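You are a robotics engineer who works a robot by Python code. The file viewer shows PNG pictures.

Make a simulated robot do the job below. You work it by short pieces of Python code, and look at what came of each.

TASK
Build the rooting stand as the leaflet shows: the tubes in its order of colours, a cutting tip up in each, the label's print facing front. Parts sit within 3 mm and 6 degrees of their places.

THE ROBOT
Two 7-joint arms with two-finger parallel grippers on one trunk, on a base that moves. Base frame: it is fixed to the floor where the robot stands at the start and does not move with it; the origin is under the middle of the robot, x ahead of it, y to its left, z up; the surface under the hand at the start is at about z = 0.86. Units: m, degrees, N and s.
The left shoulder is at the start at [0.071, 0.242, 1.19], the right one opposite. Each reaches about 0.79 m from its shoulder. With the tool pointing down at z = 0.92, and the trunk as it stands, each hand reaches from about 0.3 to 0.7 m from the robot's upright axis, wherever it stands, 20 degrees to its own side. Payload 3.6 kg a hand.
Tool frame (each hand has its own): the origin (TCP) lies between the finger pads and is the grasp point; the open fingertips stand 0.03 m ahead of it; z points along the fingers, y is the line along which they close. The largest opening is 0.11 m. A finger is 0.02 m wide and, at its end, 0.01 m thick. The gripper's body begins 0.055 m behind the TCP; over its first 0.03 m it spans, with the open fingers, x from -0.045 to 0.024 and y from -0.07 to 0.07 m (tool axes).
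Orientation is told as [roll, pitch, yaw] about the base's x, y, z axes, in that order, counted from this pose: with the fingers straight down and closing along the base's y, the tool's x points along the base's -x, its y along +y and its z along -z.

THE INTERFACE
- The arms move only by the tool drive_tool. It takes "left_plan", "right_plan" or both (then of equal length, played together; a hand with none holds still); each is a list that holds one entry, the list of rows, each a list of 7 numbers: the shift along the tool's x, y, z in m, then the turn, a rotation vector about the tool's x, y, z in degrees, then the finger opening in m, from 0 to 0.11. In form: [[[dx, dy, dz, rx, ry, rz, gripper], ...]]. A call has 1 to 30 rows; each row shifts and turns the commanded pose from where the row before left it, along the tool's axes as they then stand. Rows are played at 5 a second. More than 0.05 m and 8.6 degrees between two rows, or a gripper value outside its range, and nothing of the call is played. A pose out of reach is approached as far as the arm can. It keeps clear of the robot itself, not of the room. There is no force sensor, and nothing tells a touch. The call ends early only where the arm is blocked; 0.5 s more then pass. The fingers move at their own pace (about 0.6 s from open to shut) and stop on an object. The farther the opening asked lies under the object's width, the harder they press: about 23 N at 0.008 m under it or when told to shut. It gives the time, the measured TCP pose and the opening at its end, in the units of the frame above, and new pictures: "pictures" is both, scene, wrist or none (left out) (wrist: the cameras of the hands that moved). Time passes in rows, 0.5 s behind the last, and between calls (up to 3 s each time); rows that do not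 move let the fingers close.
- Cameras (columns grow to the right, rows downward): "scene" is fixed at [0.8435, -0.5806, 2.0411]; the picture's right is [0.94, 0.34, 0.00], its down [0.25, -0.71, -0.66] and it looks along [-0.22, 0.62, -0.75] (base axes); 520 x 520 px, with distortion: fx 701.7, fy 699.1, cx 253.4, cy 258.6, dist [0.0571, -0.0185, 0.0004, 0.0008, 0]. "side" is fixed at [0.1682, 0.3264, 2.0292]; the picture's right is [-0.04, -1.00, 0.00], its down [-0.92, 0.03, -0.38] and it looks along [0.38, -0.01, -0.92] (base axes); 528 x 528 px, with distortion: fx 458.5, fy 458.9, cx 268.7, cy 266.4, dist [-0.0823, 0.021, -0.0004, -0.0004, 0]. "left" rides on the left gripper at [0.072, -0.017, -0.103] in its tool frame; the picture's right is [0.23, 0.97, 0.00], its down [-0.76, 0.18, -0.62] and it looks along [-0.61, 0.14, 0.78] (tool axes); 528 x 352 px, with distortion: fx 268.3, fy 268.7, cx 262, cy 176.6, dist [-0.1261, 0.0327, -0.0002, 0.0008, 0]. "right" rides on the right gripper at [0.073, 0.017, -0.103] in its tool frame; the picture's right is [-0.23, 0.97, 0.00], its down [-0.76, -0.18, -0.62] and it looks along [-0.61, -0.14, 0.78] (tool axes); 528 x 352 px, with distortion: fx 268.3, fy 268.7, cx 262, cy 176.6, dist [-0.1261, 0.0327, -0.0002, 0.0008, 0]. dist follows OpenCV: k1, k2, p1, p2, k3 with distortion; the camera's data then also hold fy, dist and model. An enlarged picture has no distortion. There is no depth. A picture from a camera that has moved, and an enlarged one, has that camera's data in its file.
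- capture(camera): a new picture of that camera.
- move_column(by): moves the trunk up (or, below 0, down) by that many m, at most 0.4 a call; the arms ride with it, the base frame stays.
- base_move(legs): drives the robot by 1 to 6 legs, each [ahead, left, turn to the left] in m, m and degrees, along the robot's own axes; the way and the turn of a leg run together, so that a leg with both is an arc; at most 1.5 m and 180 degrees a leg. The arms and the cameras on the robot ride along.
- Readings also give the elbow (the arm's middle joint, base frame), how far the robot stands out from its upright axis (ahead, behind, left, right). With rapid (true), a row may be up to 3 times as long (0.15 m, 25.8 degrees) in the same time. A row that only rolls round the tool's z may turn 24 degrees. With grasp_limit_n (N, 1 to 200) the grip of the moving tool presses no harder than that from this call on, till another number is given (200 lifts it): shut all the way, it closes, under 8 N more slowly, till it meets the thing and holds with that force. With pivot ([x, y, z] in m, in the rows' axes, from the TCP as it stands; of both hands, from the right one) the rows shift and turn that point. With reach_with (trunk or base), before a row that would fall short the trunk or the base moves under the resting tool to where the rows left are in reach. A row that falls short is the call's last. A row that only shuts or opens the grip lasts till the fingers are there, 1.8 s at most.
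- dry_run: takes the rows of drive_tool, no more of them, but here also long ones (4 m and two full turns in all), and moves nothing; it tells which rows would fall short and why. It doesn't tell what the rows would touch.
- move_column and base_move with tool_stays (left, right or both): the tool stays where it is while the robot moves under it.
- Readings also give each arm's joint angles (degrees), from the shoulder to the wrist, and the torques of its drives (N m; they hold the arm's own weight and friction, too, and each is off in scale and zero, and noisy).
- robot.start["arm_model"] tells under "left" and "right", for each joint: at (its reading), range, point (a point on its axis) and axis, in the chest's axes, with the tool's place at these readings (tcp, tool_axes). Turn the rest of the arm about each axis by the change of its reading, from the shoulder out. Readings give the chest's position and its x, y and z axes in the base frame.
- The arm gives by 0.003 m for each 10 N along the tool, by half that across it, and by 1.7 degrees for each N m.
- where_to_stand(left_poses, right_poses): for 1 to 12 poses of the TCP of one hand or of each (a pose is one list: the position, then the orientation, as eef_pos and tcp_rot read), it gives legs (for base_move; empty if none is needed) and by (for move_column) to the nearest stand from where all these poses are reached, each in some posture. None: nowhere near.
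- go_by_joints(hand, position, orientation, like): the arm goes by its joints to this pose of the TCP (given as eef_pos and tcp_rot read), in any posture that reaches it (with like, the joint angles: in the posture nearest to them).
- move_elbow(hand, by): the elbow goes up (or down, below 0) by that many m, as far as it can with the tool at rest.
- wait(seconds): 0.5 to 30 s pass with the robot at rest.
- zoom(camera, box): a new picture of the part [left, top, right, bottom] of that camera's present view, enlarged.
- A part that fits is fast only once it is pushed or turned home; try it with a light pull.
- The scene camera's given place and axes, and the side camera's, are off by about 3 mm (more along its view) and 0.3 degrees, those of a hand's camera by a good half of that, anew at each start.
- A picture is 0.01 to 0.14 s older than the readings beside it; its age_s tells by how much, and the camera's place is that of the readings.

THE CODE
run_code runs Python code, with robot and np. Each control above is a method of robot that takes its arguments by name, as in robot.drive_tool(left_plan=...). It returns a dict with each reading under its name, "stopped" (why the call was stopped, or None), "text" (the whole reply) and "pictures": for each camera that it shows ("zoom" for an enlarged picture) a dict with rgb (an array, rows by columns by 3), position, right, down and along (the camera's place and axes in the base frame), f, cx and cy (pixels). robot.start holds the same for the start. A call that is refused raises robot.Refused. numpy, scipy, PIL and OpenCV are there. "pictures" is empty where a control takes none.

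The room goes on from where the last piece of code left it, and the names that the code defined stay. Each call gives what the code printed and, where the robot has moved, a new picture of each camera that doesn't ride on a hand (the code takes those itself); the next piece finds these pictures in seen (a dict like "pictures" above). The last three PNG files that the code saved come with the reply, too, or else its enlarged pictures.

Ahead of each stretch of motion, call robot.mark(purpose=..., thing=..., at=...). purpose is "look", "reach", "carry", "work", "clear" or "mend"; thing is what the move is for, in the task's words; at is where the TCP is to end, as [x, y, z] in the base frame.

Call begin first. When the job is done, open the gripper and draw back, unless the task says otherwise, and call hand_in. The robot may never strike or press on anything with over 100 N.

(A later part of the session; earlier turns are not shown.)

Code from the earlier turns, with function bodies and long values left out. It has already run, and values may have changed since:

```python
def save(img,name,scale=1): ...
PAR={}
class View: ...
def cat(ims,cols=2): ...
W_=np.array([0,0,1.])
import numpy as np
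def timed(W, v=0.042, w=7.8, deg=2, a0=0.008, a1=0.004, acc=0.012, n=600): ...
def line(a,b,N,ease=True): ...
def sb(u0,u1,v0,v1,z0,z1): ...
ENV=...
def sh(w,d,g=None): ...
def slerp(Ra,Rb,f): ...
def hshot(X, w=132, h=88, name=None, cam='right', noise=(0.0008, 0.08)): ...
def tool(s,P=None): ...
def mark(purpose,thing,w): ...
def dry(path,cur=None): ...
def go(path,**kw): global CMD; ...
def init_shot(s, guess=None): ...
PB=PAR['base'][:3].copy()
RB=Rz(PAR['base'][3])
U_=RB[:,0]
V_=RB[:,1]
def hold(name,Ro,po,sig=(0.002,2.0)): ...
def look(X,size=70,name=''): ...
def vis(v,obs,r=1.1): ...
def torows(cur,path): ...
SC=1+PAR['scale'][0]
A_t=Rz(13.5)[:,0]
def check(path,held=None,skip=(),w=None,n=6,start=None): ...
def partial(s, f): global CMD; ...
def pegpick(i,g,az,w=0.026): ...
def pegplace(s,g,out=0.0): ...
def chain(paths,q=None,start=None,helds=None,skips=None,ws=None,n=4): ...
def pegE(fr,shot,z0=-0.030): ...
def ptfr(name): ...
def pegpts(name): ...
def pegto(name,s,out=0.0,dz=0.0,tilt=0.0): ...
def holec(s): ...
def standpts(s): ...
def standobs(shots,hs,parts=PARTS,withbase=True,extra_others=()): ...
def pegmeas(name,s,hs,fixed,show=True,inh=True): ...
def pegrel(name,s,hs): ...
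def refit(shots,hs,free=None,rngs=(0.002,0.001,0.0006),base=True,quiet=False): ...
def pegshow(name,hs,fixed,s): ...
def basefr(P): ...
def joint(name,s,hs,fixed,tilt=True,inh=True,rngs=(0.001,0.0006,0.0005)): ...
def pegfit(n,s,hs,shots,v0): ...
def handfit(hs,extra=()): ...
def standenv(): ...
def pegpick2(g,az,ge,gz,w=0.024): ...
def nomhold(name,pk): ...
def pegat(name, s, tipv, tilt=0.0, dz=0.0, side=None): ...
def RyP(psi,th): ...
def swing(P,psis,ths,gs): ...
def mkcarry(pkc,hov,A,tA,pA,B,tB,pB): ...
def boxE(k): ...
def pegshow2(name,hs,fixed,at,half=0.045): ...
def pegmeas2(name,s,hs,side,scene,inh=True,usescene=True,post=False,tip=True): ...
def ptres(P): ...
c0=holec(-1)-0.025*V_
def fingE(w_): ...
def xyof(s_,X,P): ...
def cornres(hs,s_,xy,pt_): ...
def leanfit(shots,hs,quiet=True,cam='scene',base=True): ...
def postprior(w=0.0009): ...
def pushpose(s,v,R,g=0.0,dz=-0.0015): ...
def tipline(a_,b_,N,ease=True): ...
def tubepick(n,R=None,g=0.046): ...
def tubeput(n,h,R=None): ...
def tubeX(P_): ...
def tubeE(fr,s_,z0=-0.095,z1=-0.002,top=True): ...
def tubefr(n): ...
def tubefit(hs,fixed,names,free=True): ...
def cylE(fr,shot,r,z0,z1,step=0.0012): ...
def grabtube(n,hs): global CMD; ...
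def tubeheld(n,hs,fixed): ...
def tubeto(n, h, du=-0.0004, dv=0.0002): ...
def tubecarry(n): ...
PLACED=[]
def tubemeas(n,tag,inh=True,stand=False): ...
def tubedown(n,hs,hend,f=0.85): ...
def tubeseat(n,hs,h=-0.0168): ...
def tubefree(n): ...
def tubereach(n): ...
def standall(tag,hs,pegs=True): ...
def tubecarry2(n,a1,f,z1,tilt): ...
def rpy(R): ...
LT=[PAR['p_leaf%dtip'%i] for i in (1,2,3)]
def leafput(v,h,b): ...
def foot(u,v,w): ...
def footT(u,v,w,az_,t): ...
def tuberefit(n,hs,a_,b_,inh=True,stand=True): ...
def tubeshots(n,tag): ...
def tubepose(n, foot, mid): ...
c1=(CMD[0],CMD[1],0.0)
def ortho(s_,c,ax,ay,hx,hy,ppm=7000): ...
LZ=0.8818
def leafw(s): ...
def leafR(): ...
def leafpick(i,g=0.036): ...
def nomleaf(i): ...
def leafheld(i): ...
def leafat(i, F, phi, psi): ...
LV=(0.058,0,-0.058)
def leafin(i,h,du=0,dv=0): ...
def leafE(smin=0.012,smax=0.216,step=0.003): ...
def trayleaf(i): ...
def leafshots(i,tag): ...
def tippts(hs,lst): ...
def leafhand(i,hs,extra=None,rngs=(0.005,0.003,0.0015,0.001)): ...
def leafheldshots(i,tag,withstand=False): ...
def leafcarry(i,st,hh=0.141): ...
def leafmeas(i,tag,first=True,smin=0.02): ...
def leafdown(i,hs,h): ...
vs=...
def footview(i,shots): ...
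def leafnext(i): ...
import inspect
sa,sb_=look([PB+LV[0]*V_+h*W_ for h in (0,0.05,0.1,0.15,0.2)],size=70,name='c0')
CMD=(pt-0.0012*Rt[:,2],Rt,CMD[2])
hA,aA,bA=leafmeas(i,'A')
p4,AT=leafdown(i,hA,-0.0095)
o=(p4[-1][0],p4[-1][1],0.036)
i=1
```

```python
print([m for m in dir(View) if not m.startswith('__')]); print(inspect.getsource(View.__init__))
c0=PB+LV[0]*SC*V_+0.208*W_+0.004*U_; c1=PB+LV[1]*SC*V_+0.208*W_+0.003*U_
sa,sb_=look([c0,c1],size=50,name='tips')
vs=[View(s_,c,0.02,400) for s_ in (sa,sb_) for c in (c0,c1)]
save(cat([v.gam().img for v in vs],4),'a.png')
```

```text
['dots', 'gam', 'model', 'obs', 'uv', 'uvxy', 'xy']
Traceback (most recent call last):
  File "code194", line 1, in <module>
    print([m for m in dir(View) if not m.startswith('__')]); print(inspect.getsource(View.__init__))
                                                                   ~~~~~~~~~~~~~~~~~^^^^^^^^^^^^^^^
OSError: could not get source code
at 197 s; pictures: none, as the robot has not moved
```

```python
c0=PB+LV[0]*SC*V_+0.208*W_+0.004*U_; c1=PB+LV[1]*SC*V_+0.208*W_+0.003*U_
sa,sb_=look([c0,c1],size=50,name='tips')
vs=[View(s_,c,0.02,400) for s_ in (sa,sb_) for c in (c0,c1)]
save(cat([v.gam().img for v in vs],4),'a.png')
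for v,c in zip(vs,(c0,c1,c0,c1)):
    print([np.round(v.xy(np.array([c+d])),1).tolist() for d in (0*U_,0.005*U_,0.005*V_,0.005*W_)])
```

```text
Traceback (most recent call last):
  File "code195", line 6, in <module>
    print([np.round(v.xy(np.array([c+d])),1).tolist() for d in (0*U_,0.005*U_,0.005*V_,0.005*W_)])
                    ~~~~^^^^^^^^^^^^^^^^^
ValueError: matmul: Input operand 1 has a mismatch in its core dimension 0, with gufunc signature (n?,k),(k,m?)->(n?,m?) (size 3 is different from 4)
at 197 s; pictures: a.png
```

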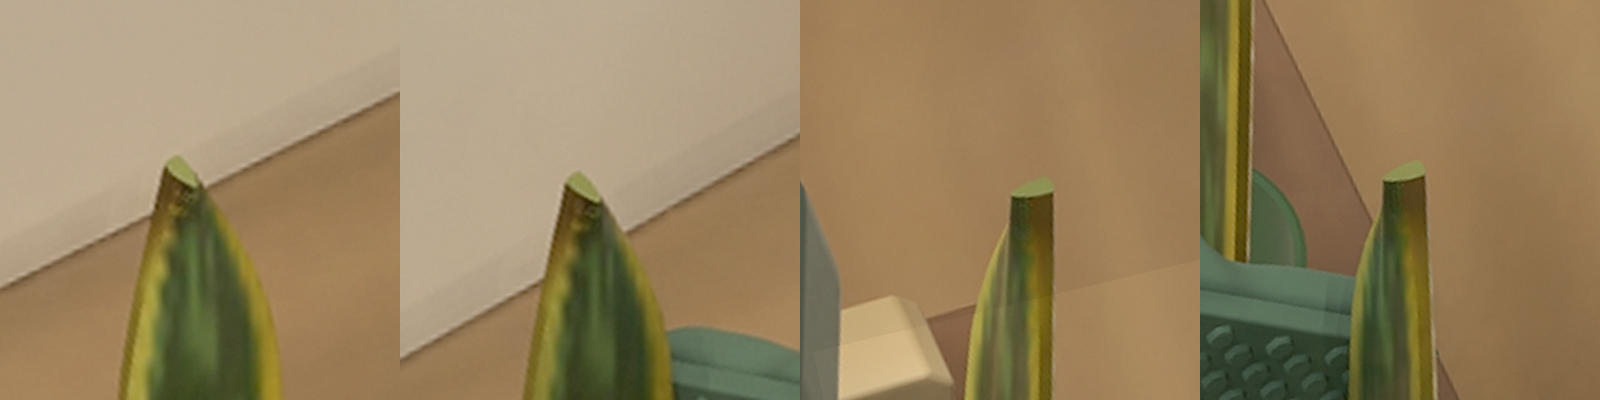

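```python
def tri(cs,shots,px,half=0.02,n=400):
    A=[];b=[]
    for s_,(x,y) in zip(shots,px):
        d=cs-s_.pos; d/=np.linalg.norm(d); r=np.cross(d,W_); r/=np.linalg.norm(r); u=np.cross(r,d)
        A+=[r,u]; b+=[(x-n/2)*2*half/n,-(y-n/2)*2*half/n]
    x,res,_,_=np.linalg.lstsq(np.array(A),np.array(b),rcond=None); return cs+x,np.sqrt(res)*1e3
for k,(c,px) in enumerate(((c0,[(180,172),(232,188)]),(c1,[(182,187),(203,171)]))):
    p,e=tri(c,(sa,sb_),px); print(k,((p-PB-LV[k]*SC*V_)@RB*1e3).round(1),e)
```

```text
0 [  7.4  -0.2 208.8] [0.1242]
1 [  4.    1.5 210.5] [0.0437]
at 197 s; pictures: none, as the robot has not moved
```

```python
i=1
s1=(CMD[0]-0.0030*U_-0.0010*V_-0.0005*W_,CMD[1],0.0); s2=(CMD[0]-0.0032*U_-0.0011*V_-0.0022*W_,CMD[1],0.0)
mark('carry','cutting',s2); go([s1,s2])
hC,aC,bC=leafmeas(i,'C',first=False)
c1=PB+LV[1]*SC*V_+0.208*W_+0.000*U_
sa,sb_=look([c0,c1],size=50,name='tips2')
vs=[View(s_,c,0.02,400) for s_ in (sa,sb_) for c in (c1,)]
save(cat([v.gam().img for v in vs],2),'b.png')
```

```text
t=197.8 stopped=None w=0.0207 reading-cmd mm [1.4 2.5 0.1] deg [ 0.03 -0.28  0.23] q [68.9, 118.0, -76.0, 116.6, -152.9, 60.9, 64.2] tau [1.5, 6.7, 6.14, -0.84, -0.54, -0.27, 0.0] chest z 1.1889
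true-cmd mm [1.3  1.52 0.19] deg [-0.11 -0.5   0.1 ]
hL1C      rpost      n=103 med|e|=0.11 in=0.84
hL1C      lpost      n=102 med|e|=0.16 in=0.77
hL1C      srail      n=142 med|e|=0.18 in=0.86
hL1C      green      n= 28 med|e|=0.13 in=0.89
hL1C      orange     n= 13 med|e|=0.60 in=0.46
hL1C      blue       n= 48 med|e|=0.31 in=0.67
hL1C      leaf       n= 33 med|e|=0.08 in=1.00
Sl1C      leaf       n= 52 med|e|=0.31 in=0.63
Cl1C      leaf       n= 44 med|e|=0.21 in=0.80
true-cmd mm [1.26 1.58 0.19] deg [-0.14 -0.51  0.09] | in hand [-3.03 -0.26  1.13] [ 2.09 -0.15 -1.27]
tip uvw [  0.44   0.69 206.56] foot [ -0.1   -0.41 -13.44] face yaw -2.6
at 198 s; pictures: scene, side, a.png, b.png
```

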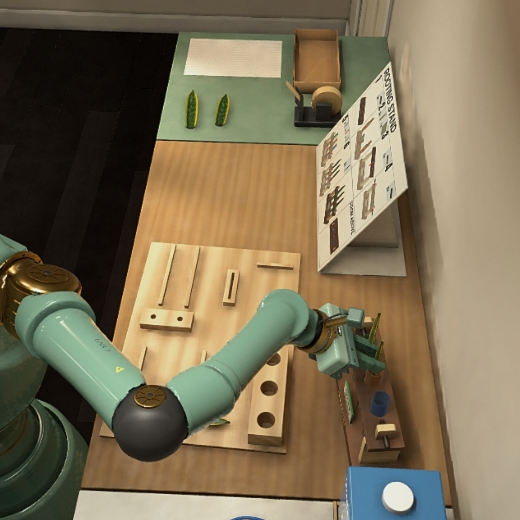

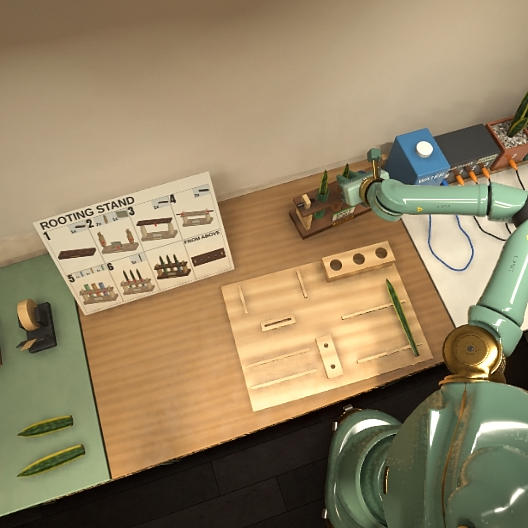

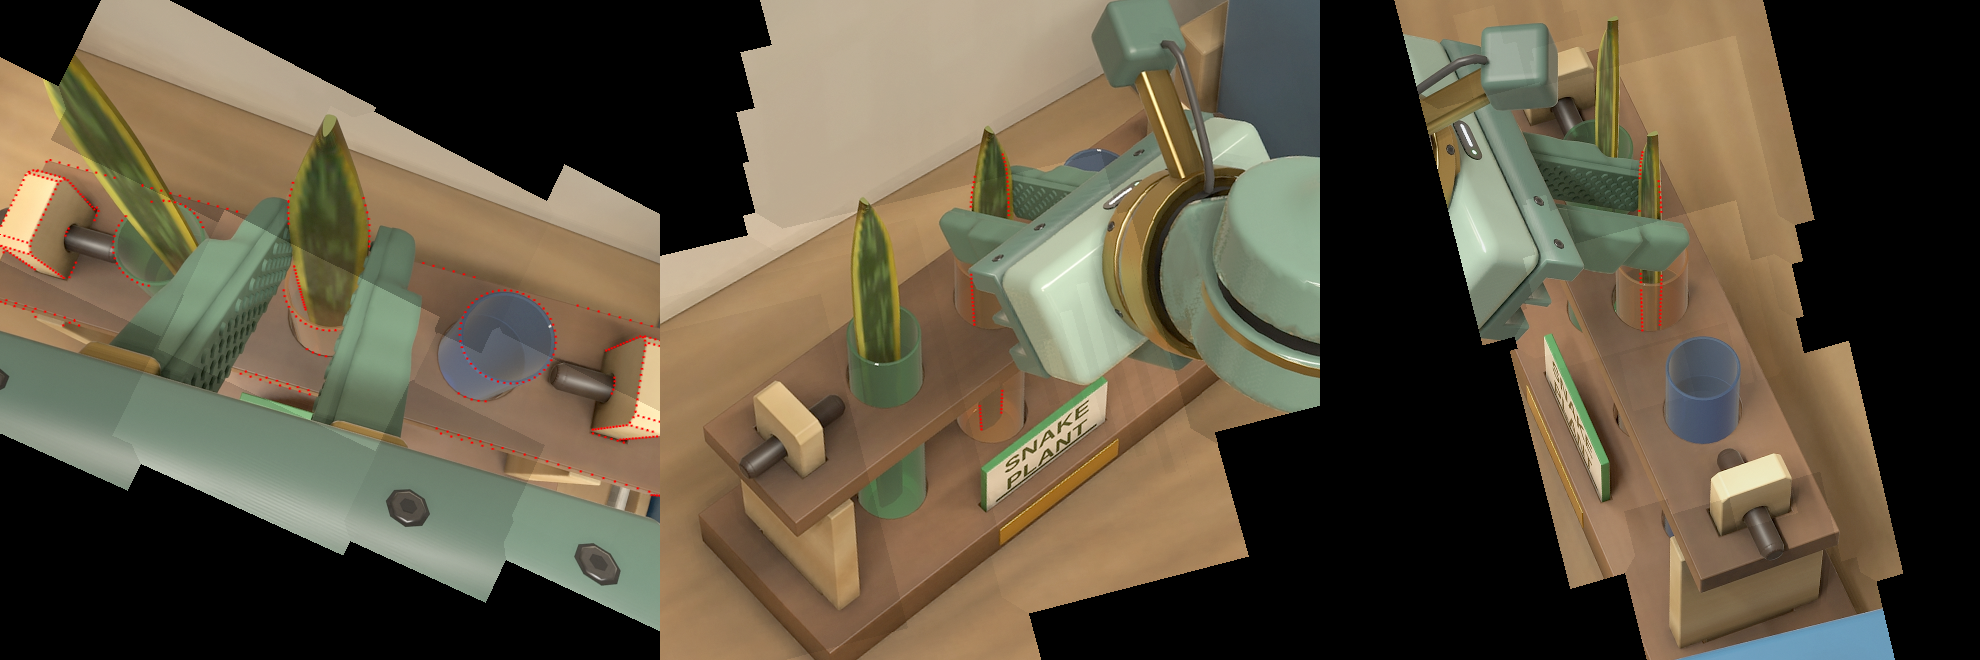

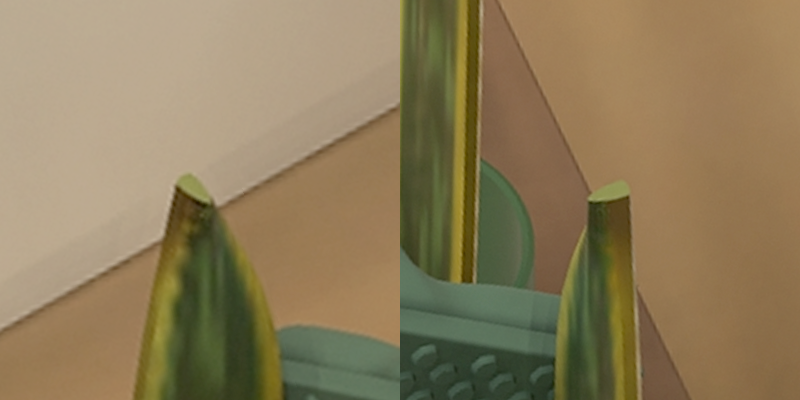

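```python
print(((tri(c1,(sa,sb_),[(193,190),(209,191)])[0]-PB)@RB*1e3).round(1))
def leafnext(i):
    o=(CMD[0],CMD[1],0.036); mark('clear','cutting',o); go([o])
    ENV['sleaf%d'%(i-1)]=sb(-0.018,0.018,LV[i-1]-0.012,LV[i-1]+0.012,0.124,0.213)
    pk=leafpick(i); pre=sh(pk,0.032*W_+0.010*A_t); b=sh(o,-0.028*o[1][:,2])
    W=[o,b,sh(o,-0.06*o[1][:,2]-0.01*U_),(0.5*o[0]+0.5*pk[0]+0.075*W_,slerp(o[1],pk[1],0.45),0.036),sh(pk,0.085*W_+0.025*A_t),pre]
    p1=timed(W); check(p1[3:],start=p1[2]); return p1,pre
p1,pre=leafnext(2); print(dry(p1)); check(p1[:4],n=8)
X=[PB+LV[k]*V_+h*W_ for k in (0,1) for h in (0.1,0.15,0.21)]
h=hshot(np.array(X),name='hRel1'); init_shot(h)
sa,sb_=look(X,size=70,name='rel1')
c=PB+0.16*W_
save(cat([View(s_,c,0.08,600).gam().img for s_ in (h,sa,sb_)],3),'a.png')
```

```text
[  1.    0.1 208.8]
t=198.4 stopped=None w=0.0356 reading-cmd mm [ 2.1  2.6 -0.8] deg [-0.09 -0.01  0.13] q [68.9, 118.0, -76.0, 116.4, -152.2, 60.8, 63.9] tau [1.29, 7.27, 7.17, -0.99, -0.62, -0.45, -0.03] chest z 1.1889
rows 16 | clear: finger/sleaf1 21@0, finger/leaf3 22@15, finger/sleaf0 28@0, finger/tray 36@15, finger/lstickB 37@15, finger/table 42@15
   joints: min margin 16 (J4, row 0), max err 0.0000, end [ 63 115 -89 111 -82  94  18] m=32
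every row is in reach
rows 4 | clear: finger/sleaf1 5@0, finger/sleaf0 14@0, finger/sorange 20@0, finger/sblue 24@0, finger/sgreen 25@0, body/sleaf1 36@0, body/sleaf0 36@0, finger/srail 53@0
   joints: min margin 12 (J5, row 0), max err 0.0000, end [  66  128  -68  128 -143   66   61] m=15
at 199 s; pictures: scene, side, a.png
```

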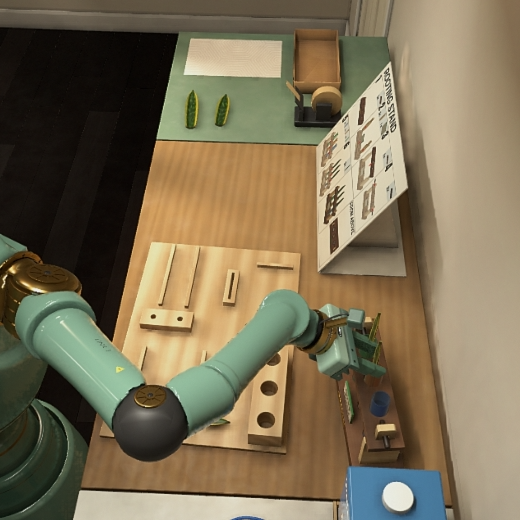

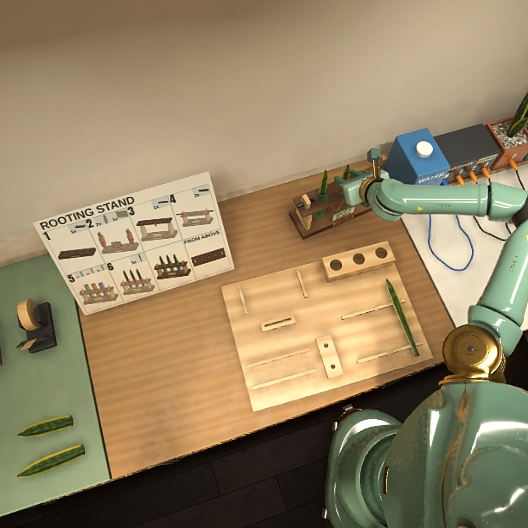

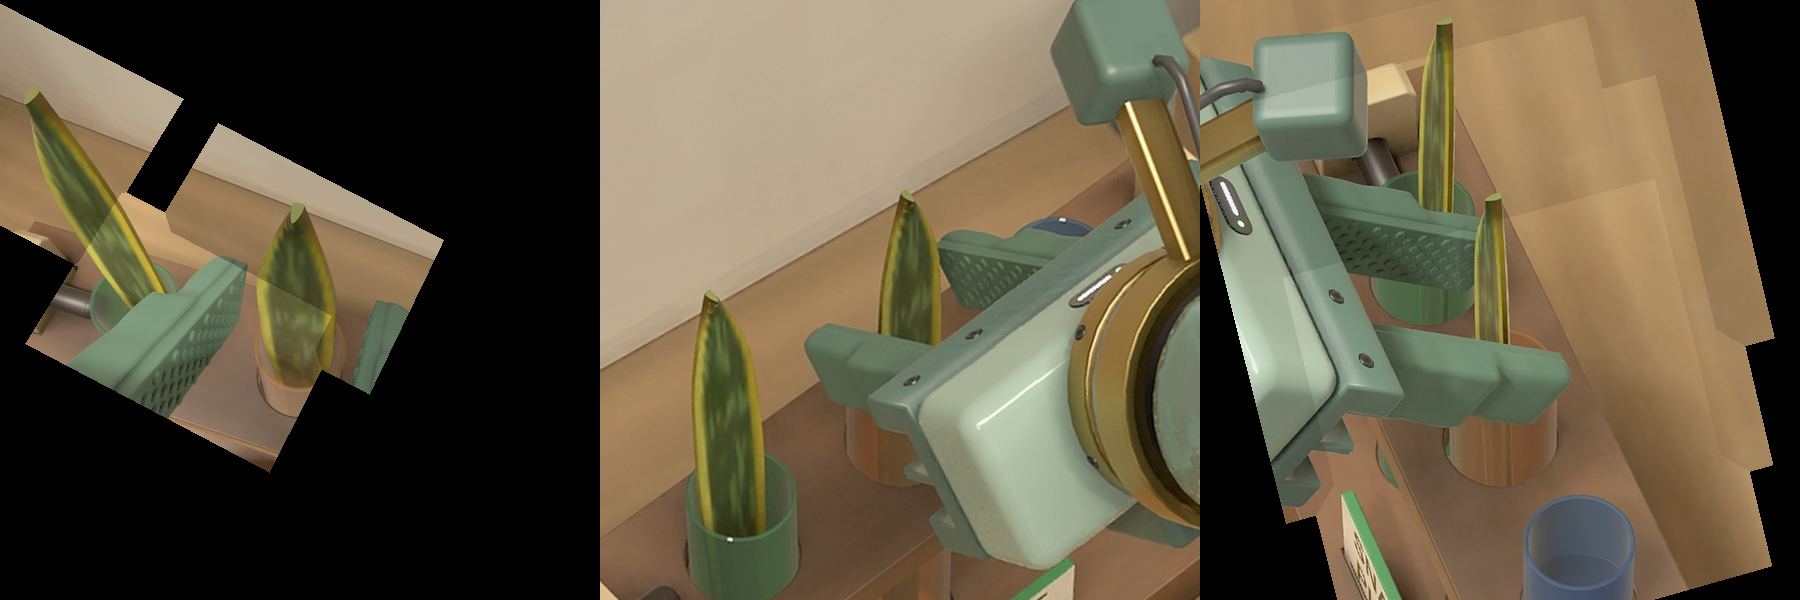

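```python
mark('reach','cutting',pre); ok=go(p1)
if ok:
    i=2
    hP,a2,b2=leafshots(i,'P'); ob=leafhand(i,hP,rngs=(0.005,0.003,0.002,0.001))
    X=[PB+LV[k]*V_+h*W_ for k in (0,1,2) for h in (0.0,0.1,0.21)]
    sa,sb_=look(X,size=70,name='rel1b'); c=PB+0.11*W_
    save(cat([vis(View(hP,LT[i]-0.06*A_t,0.10,600).gam(),ob,0.6).img]+[View(s_,c,0.13,600).gam().img for s_ in (sa,sb_)],3),'a.png')
```

```text
t=202.6 stopped=None w=0.0356 reading-cmd mm [ 1.1  2.2 -0.6] deg [ 0.02 -0.41  0.26] q [58.1, 114.5, -86.9, 111.0, -79.4, 91.7, 18.1] tau [0.46, 10.1, 4.94, -0.25, 0.25, 0.29, 0.03] chest z 1.1892
hL2P      leaf2      n=110 med|e|=0.10 in=0.95
true-cmd mm [ 1.7   1.22 -0.62] deg [ 0.05 -0.45  0.13]
at 203 s; pictures: scene, side, a.png
```

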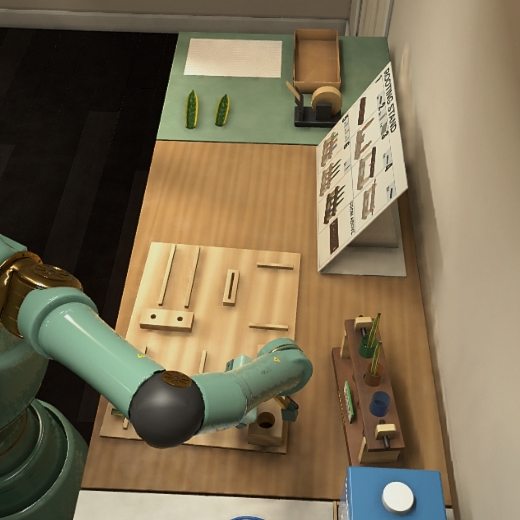

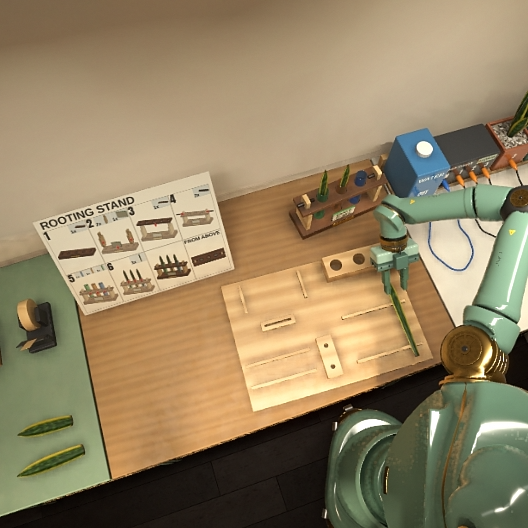

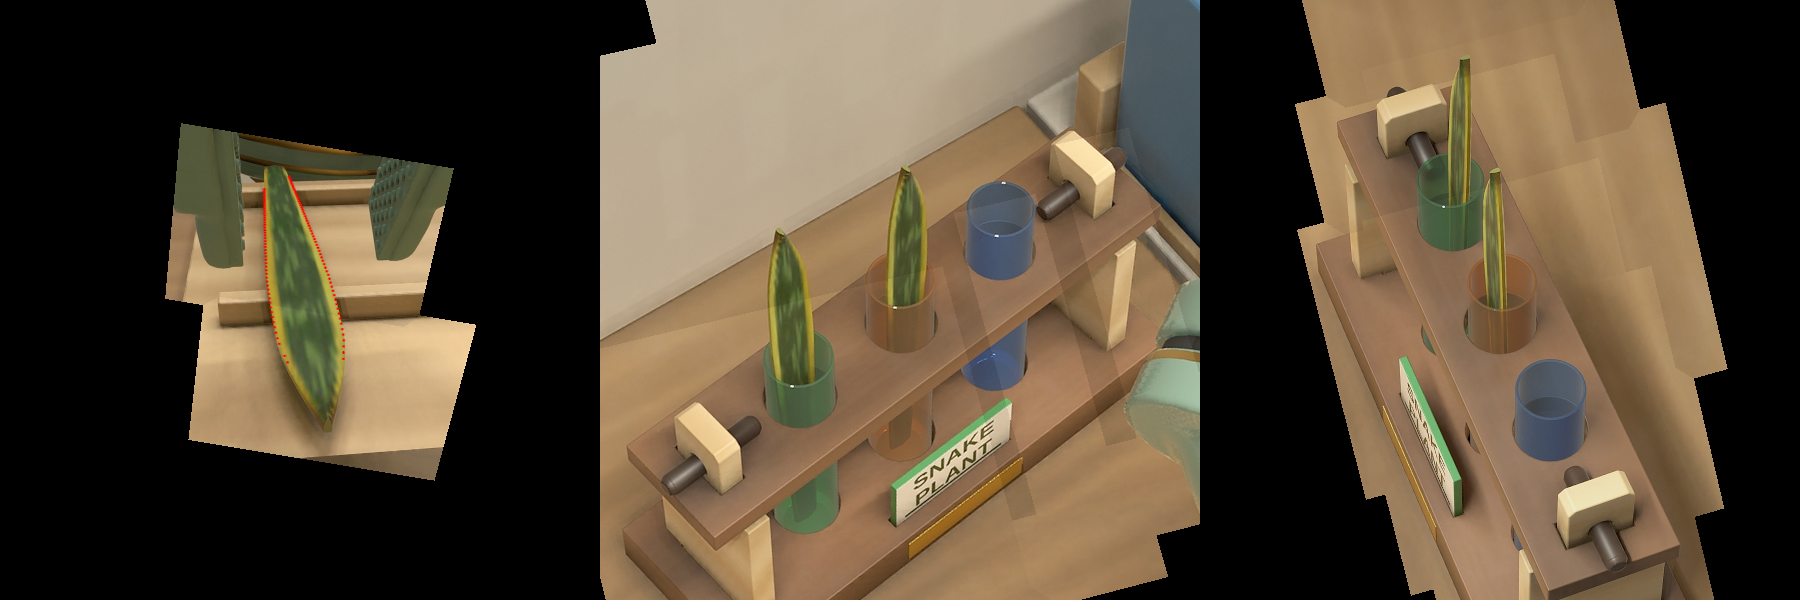

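```python
i=2
partial(hP,0.8)
pk=leafpick(i,0.033); pth=line(CMD,pk,5); check(pth)
mark('reach','cutting',pk); ok=go(pth)
hQ,a2,b2=leafshots(i,'Q'); ob=leafhand(i,hQ,rngs=(0.003,0.002,0.001))
save(cat([vis(View(hQ,LT[i]-0.05*A_t,0.08,600).gam(),ob,0.6).img, View(a2,LT[i]-0.10*A_t,0.14,600).gam().img],2),'a.png')
Rt,pt=tool(hQ); print('pk-true in tool',(Rt.T@(pk[0]-(pt-0.0012*Rt[:,2]))*1e3).round(2),'world',((pk[0]-(pt-0.0012*Rt[:,2]))*1e3).round(2))
```

```text
rows 5 | clear: finger/leaf3 4@4, finger/tray 4@4, finger/lstickB 6@4, finger/table 10@4, cam/tubeblock 14@4, body/tubeblock 31@4
   joints: min margin 33 (J2, row 0), max err 0.0000, end [ 55 112 -90 111 -77  84  20] m=33
t=203.9 stopped=None w=0.0327 reading-cmd mm [-0.3 -1.5 -1.1] deg [-0.15  0.27  0.06] q [57.4, 111.7, -91.8, 110.7, -77.8, 84.9, 19.5] tau [0.81, 9.58, 4.74, 0.37, 0.23, 0.21, 0.05] chest z 1.1892
hL2Q      leaf2      n= 52 med|e|=0.10 in=0.90
true-cmd mm [-0.24 -1.67 -0.73] deg [-0.15  0.23  0.1 ]
pk-true in tool [ 0.02 -1.57  0.24] world [-0.5   1.49 -0.2 ]
at 204 s; pictures: scene, side, a.png
```

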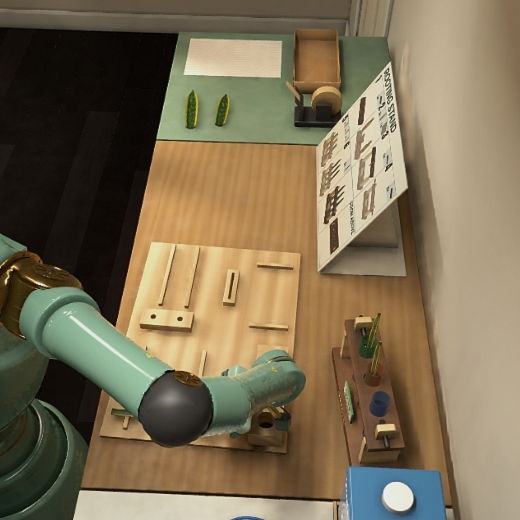

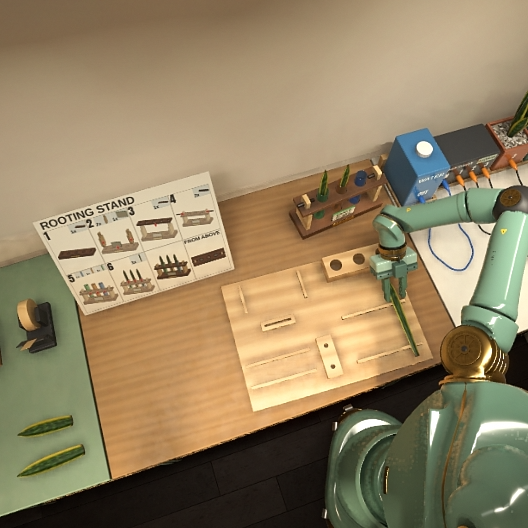

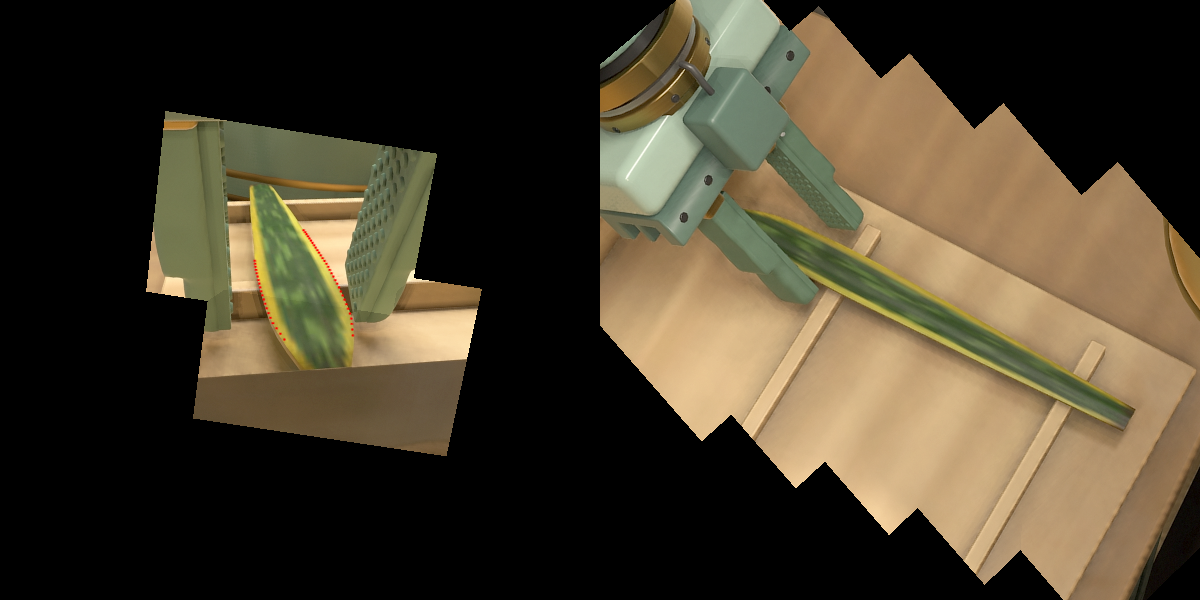

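```python
i=2
Rt,pt=tool(hQ); CMD=(pt-0.0012*Rt[:,2],Rt,CMD[2])
d=Rt.T@(pk[0]-CMD[0])
pkc=(CMD[0]+Rt[:,1]*d[1],Rt,0.0)
T=np.array([LT[i][0],LT[i][1],LZ]); po=Rt.T@(T-pkc[0]); print('tip in tool',(po*1e3).round(1)); po[1]=0
hold('hl%d'%i,Rt.T@leafR(),po,sig=(0.002,3))
mark('reach','cutting',pkc); go([pkc],grasp_limit_n=10)
hR,a2,b2=leafshots(i,'R')
save(cat([View(hR,LT[i]-0.05*A_t,0.08,600).gam().img, View(a2,LT[i]-0.10*A_t,0.14,600).gam().img],2),'a.png')
lift=(CMD[0]+0.022*W_,CMD[1],0.0)
ENV.pop('leaf%d'%(i+1),None)
p3=[(CMD[0]+0.008*W_,CMD[1],0.0),lift]+leafcarry(i,lift)
check(p3[1:],held=leafheld(i),w=0.022,start=p3[0],n=10); print(len(p3), dry(p3))
print(list(ENV.keys()))
```

```text
tip in tool [43.5  0.  -9.2]
t=205.1 stopped=None w=0.0207 reading-cmd mm [-1.8  1.8 -0.1] deg [ 0.03 -0.05 -0.43] q [57.4, 111.3, -91.7, 110.8, -77.6, 84.6, 20.4] tau [0.96, 9.65, 3.99, 0.01, 0.19, 0.25, 0.01] chest z 1.1892
rows 20 | clear: held/lstickA 16@0, held/lstickB 16@0, held/sblue 16@19, finger/lstickB 18@0, finger/tray 20@0, finger/table 26@0, held/tray 26@0, cam/tubeblock 29@0, held/tubeblock 30@2, held/table 32@0
   joints: min margin 17 (J2, row 9), max err 0.0000, end [  81  123  -57  108 -134   80   24] m=23
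21 every row is in reach
['table', 'wall', 'tray', 'water', 'cap', 'timer', 'plate', 'holder', 'pegblock', 'tubeblock', 'stickA', 'stickB', 'lstickA', 'lstickB', 'leaflet', 'leafletfoot', 'rpost', 'rpostt', 'lpost', 'lpostt', 'slabel', 'srail', 'lpeg', 'rpeg', 'sgreen', 'sorange', 'sblue', 'sleaf0', 'sleaf1']
at 205 s; pictures: scene, side, a.png
```

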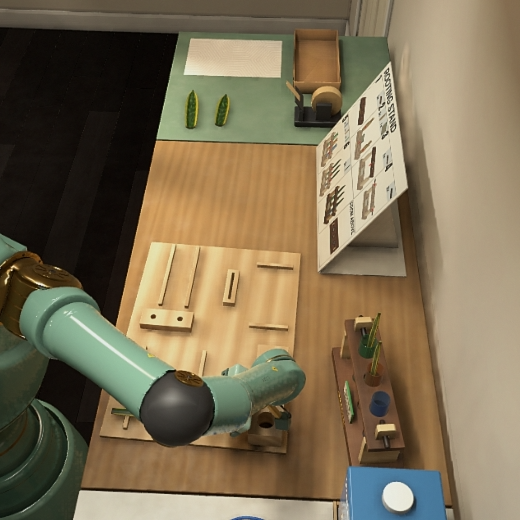

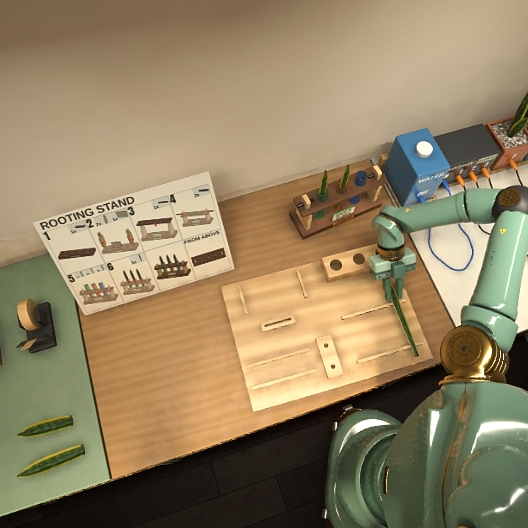

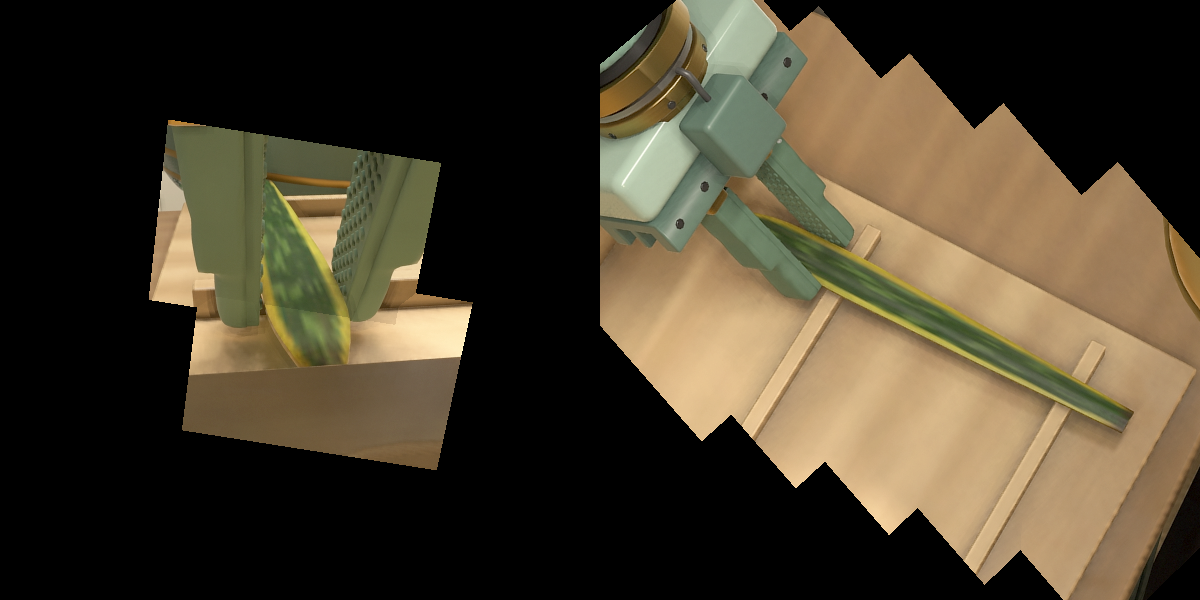

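```python
i=2
dn=timed([p3[-1],leafin(i,0.06),leafin(i,-0.011)],v=0.02,a0=0.014,a1=0.003,acc=0.005)
b=check(p3[1:]+dn,held=None,w=0.022,start=p3[0],n=3)
print({k:(round(v[0]*1e3),v[1]) for k,v in b.items() if k[1] in ('water','cap','timer','sleaf0','sleaf1','rpostt','rpeg') and v[0]<0.12})
print(robot.dry_run(right_plan=[torows(CMD,p3+[leafin(i,0.06),leafin(i,-0.011)])])['text'][:400])
```

```text
rows 32 | clear: finger/sblue 18@31, finger/lstickB 18@0, finger/tray 20@0
   joints: min margin 17 (J5, row 31), max err 0.0000, end [  78  124  -84  114 -147   54   56] m=16
{('finger', 'sleaf1'): (20, 27), ('body', 'sleaf1'): (31, 31), ('finger', 'rpostt'): (32, 31), ('finger', 'rpeg'): (40, 31)}
every row is in reach
at 205 s; pictures: scene, side
```

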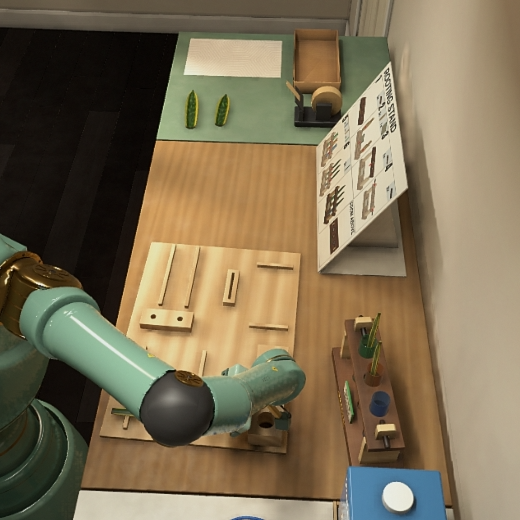

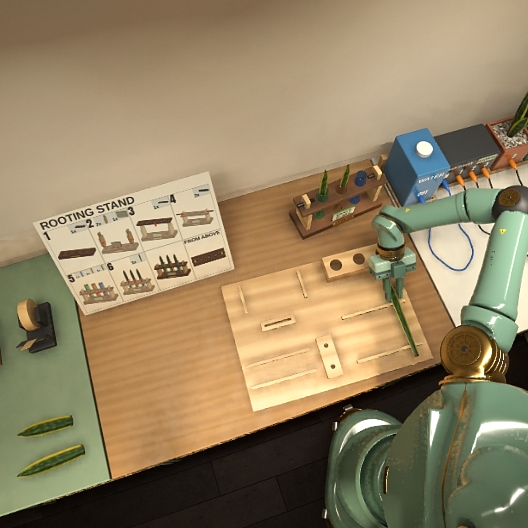

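```python
i=2
mark('carry','cutting',p3[-1]); ok=go(p3)
hA,aA,bA=leafmeas(i,'A')
```

```text
t=209.7 stopped=None w=0.0206 reading-cmd mm [-1.2  0.2  0.3] deg [ 0.33 -0.03 -0.17] q [67.1, 129.5, -53.7, 108.1, -124.0, 67.4, 32.9] tau [-0.28, 8.33, 6.88, -2.04, -0.66, -0.79, 0.04] chest z 1.1893
true-cmd mm [-0.27 -0.83 -0.04] deg [ 0.37 -0.07 -0.27]
hL2A      rpost      n= 15 med|e|=0.09 in=1.00
hL2A      lpost      n= 85 med|e|=0.13 in=0.95
hL2A      srail      n= 50 med|e|=0.14 in=0.94
hL2A      green      n=  2 med|e|=0.48 in=0.00
hL2A      orange     n= 18 med|e|=0.45 in=0.39
hL2A      blue       n= 10 med|e|=0.25 in=1.00
hL2A      leaf       n= 33 med|e|=0.15 in=1.00
Sl2A      leaf       n= 98 med|e|=0.13 in=0.84
Cl2A      leaf       n= 98 med|e|=0.14 in=0.86
true-cmd mm [-0.17 -0.86 -0.04] deg [ 0.37 -0.05 -0.27] | in hand [-1.26  0.07  0.12] [ 0.96 -0.24 -0.76]
tip uvw [ -1.11  -1.02 359.96] foot [ -1.3    0.3  139.96] face yaw -1.0
at 210 s; pictures: scene, side, a.png
```

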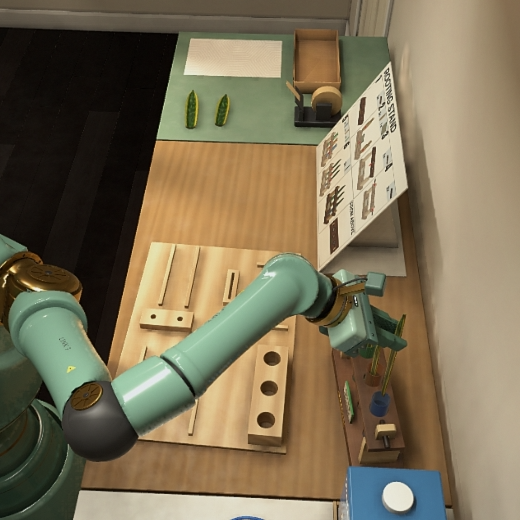

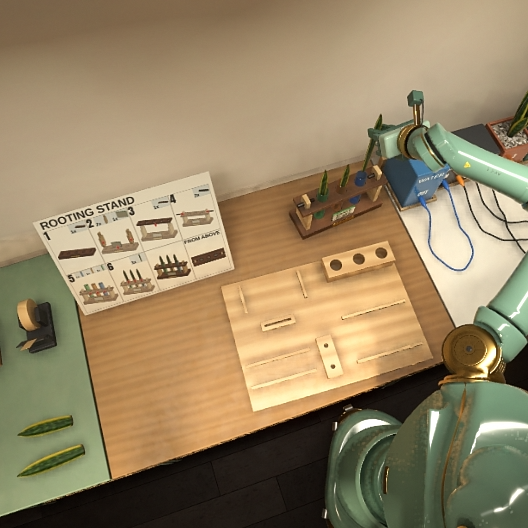

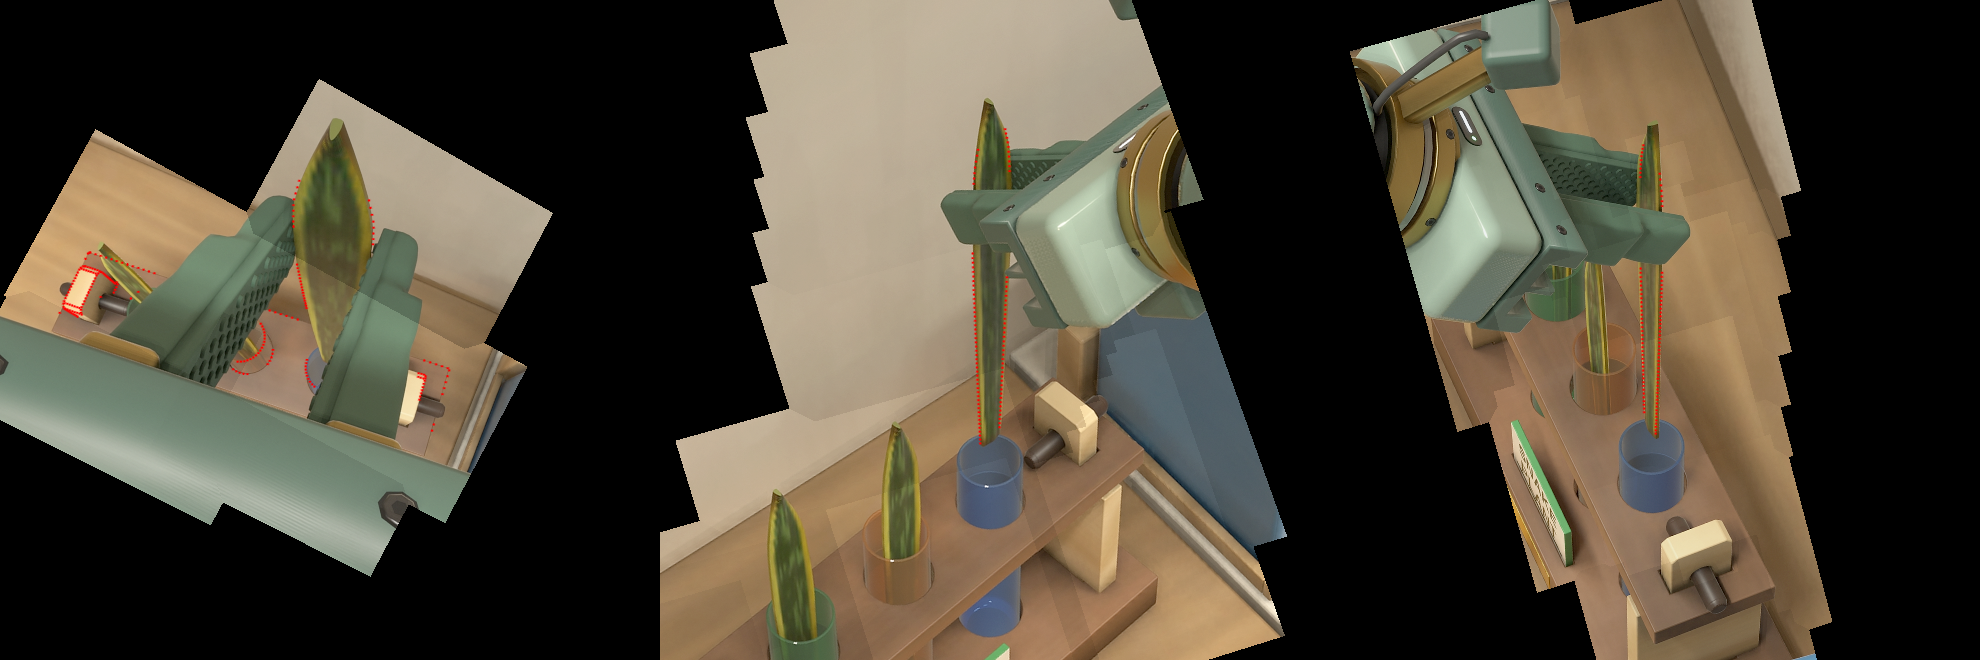

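```python
i=2
p4,AT=leafdown(i,hA,-0.0105)
n=len(p4); p4=[(x[0]+(k/(n-1))*(-0.0015*U_-0.0006*V_),x[1],x[2]) for k,x in enumerate(p4)]
check(p4,held=None,w=0.022,n=6)
mark('carry','cutting',p4[-1]); ok=go(p4)
hB,aB,bB=leafmeas(i,'B',first=False)
c2=PB+LV[2]*SC*V_+0.208*W_
sa,sb_=look([c2],size=50,name='tips3')
save(cat([View(s_,c2,0.02,400).gam().img for s_ in (sa,sb_)],2),'b.png')
```

```text
rows 13 | clear: finger/sblue 19@12, finger/sleaf1 20@7, finger/sorange 29@12, finger/rpostt 32@12, body/sleaf1 33@12, finger/rpeg 41@12
   joints: min margin 17 (J5, row 12), max err 0.0000, end [  75  125  -83  115 -147   53   59] m=16
t=212.5 stopped=None w=0.0206 reading-cmd mm [-1.   1.5 -1.4] deg [-0.14 -0.19  0.12] q [76.6, 125.2, -83.3, 115.0, -147.7, 53.8, 57.6] tau [-0.4, 5.46, 6.82, -0.57, -0.62, -0.38, -0.04] chest z 1.1881
true-cmd mm [-2.25 -0.18 -0.57] deg [-0.34 -0.32 -0.08]
hL2B      rpost      n= 91 med|e|=0.15 in=0.78
hL2B      lpost      n=116 med|e|=0.19 in=0.91
hL2B      srail      n=154 med|e|=0.15 in=0.88
hL2B      green      n= 45 med|e|=0.06 in=0.96
hL2B      orange     n= 29 med|e|=0.48 in=0.45
hL2B      blue       n= 13 med|e|=0.64 in=0.31
hL2B      leaf       n= 32 med|e|=0.09 in=0.97
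Sl2B      leaf       n= 56 med|e|=0.19 in=0.70
Cl2B      leaf       n= 39 med|e|=0.09 in=0.95
true-cmd mm [-2.24 -0.18 -0.58] deg [-0.34 -0.32 -0.09] | in hand [-2.59  0.17  2.13] [ 3.51 -0.17 -3.18]
tip uvw [ -3.1    0.81 206.68] foot [ -2.24  -1.9  -13.31] face yaw -4.4
at 213 s; pictures: scene, side, a.png, b.png
```

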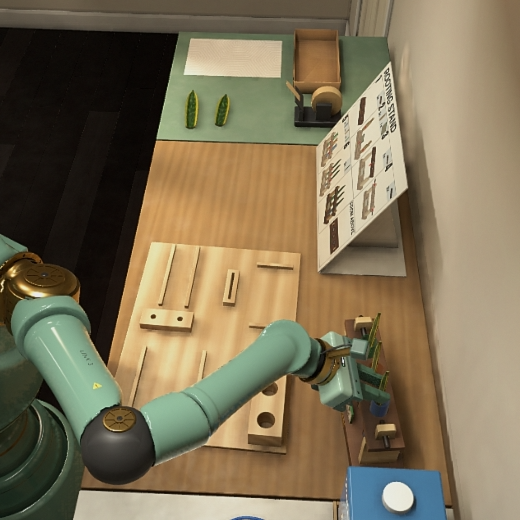

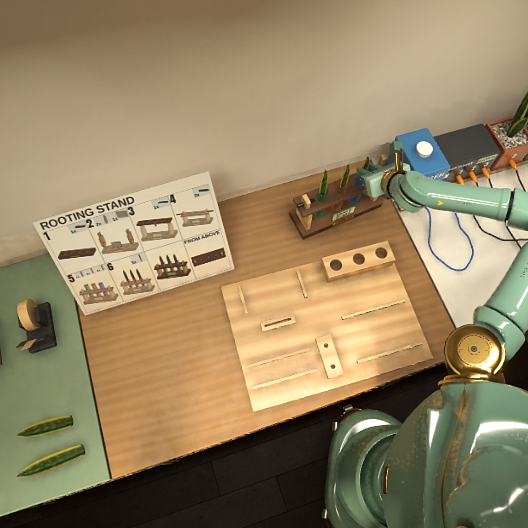

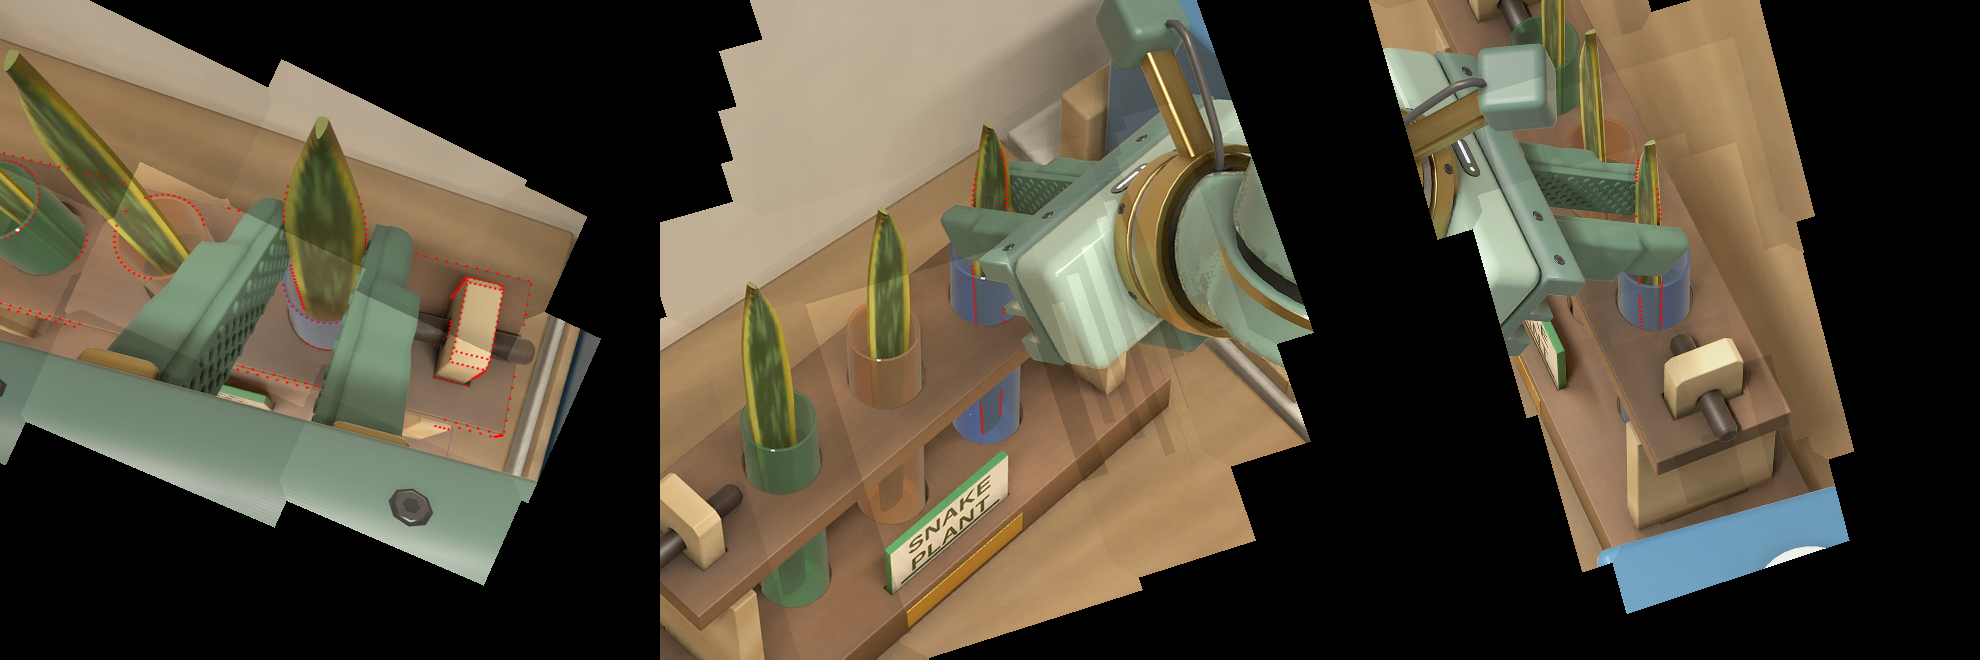

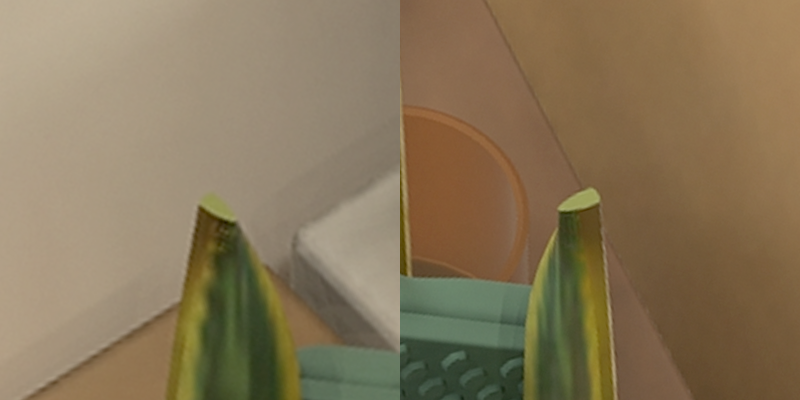

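```python
print(((tri(c2,(sa,sb_),[(218,208),(180,200)])[0]-PB-LV[2]*SC*V_)@RB*1e3).round(1))
print({m:(PAR['s'+m][:3]*1e3).round(2) for m in PLACED}, SC)
```

```text
[ -2.3   0.1 209.1]
{'green': array([-0.83,  0.11,  0.29]), 'orange': array([ 0.78,  0.29, -0.54]), 'blue': array([0., 0., 0.])} 0.9972839438676184
at 213 s; pictures: none, as the robot has not moved
```

```python
Fs=[PB+LV[k]*SC*V_-0.0112*W_ for k in range(3)]
sa,sb_=look(Fs+[f+0.03*W_ for f in Fs],size=40,name='feet')
ims=[]
for s_ in (sa,sb_):
    for F in Fs:
        v=View(s_,F+0.015*W_,0.025,600).gam(0.6)
        v.dots(v.uv(np.array([F+0.005*k*V_+h*W_ for k in (1,-1) for h in (0,0.01,0.02,0.03,0.04)])),(255,0,0),1.2)
        ims.append(v.img)
save(cat(ims,3),'a.png')
print([round(leafw(s)*1e3,2) for s in (0.22,0.21,0.2,0.19,0.18,0.15,0.1,0.085,0.07,0.05)])
```

```text
[np.float64(6.0), np.float64(6.35), np.float64(6.7), np.float64(7.06), np.float64(7.42), np.float64(8.5), np.float64(10.25), np.float64(10.62), np.float64(11.0), np.float64(10.65)]
at 213 s; pictures: a.png
```

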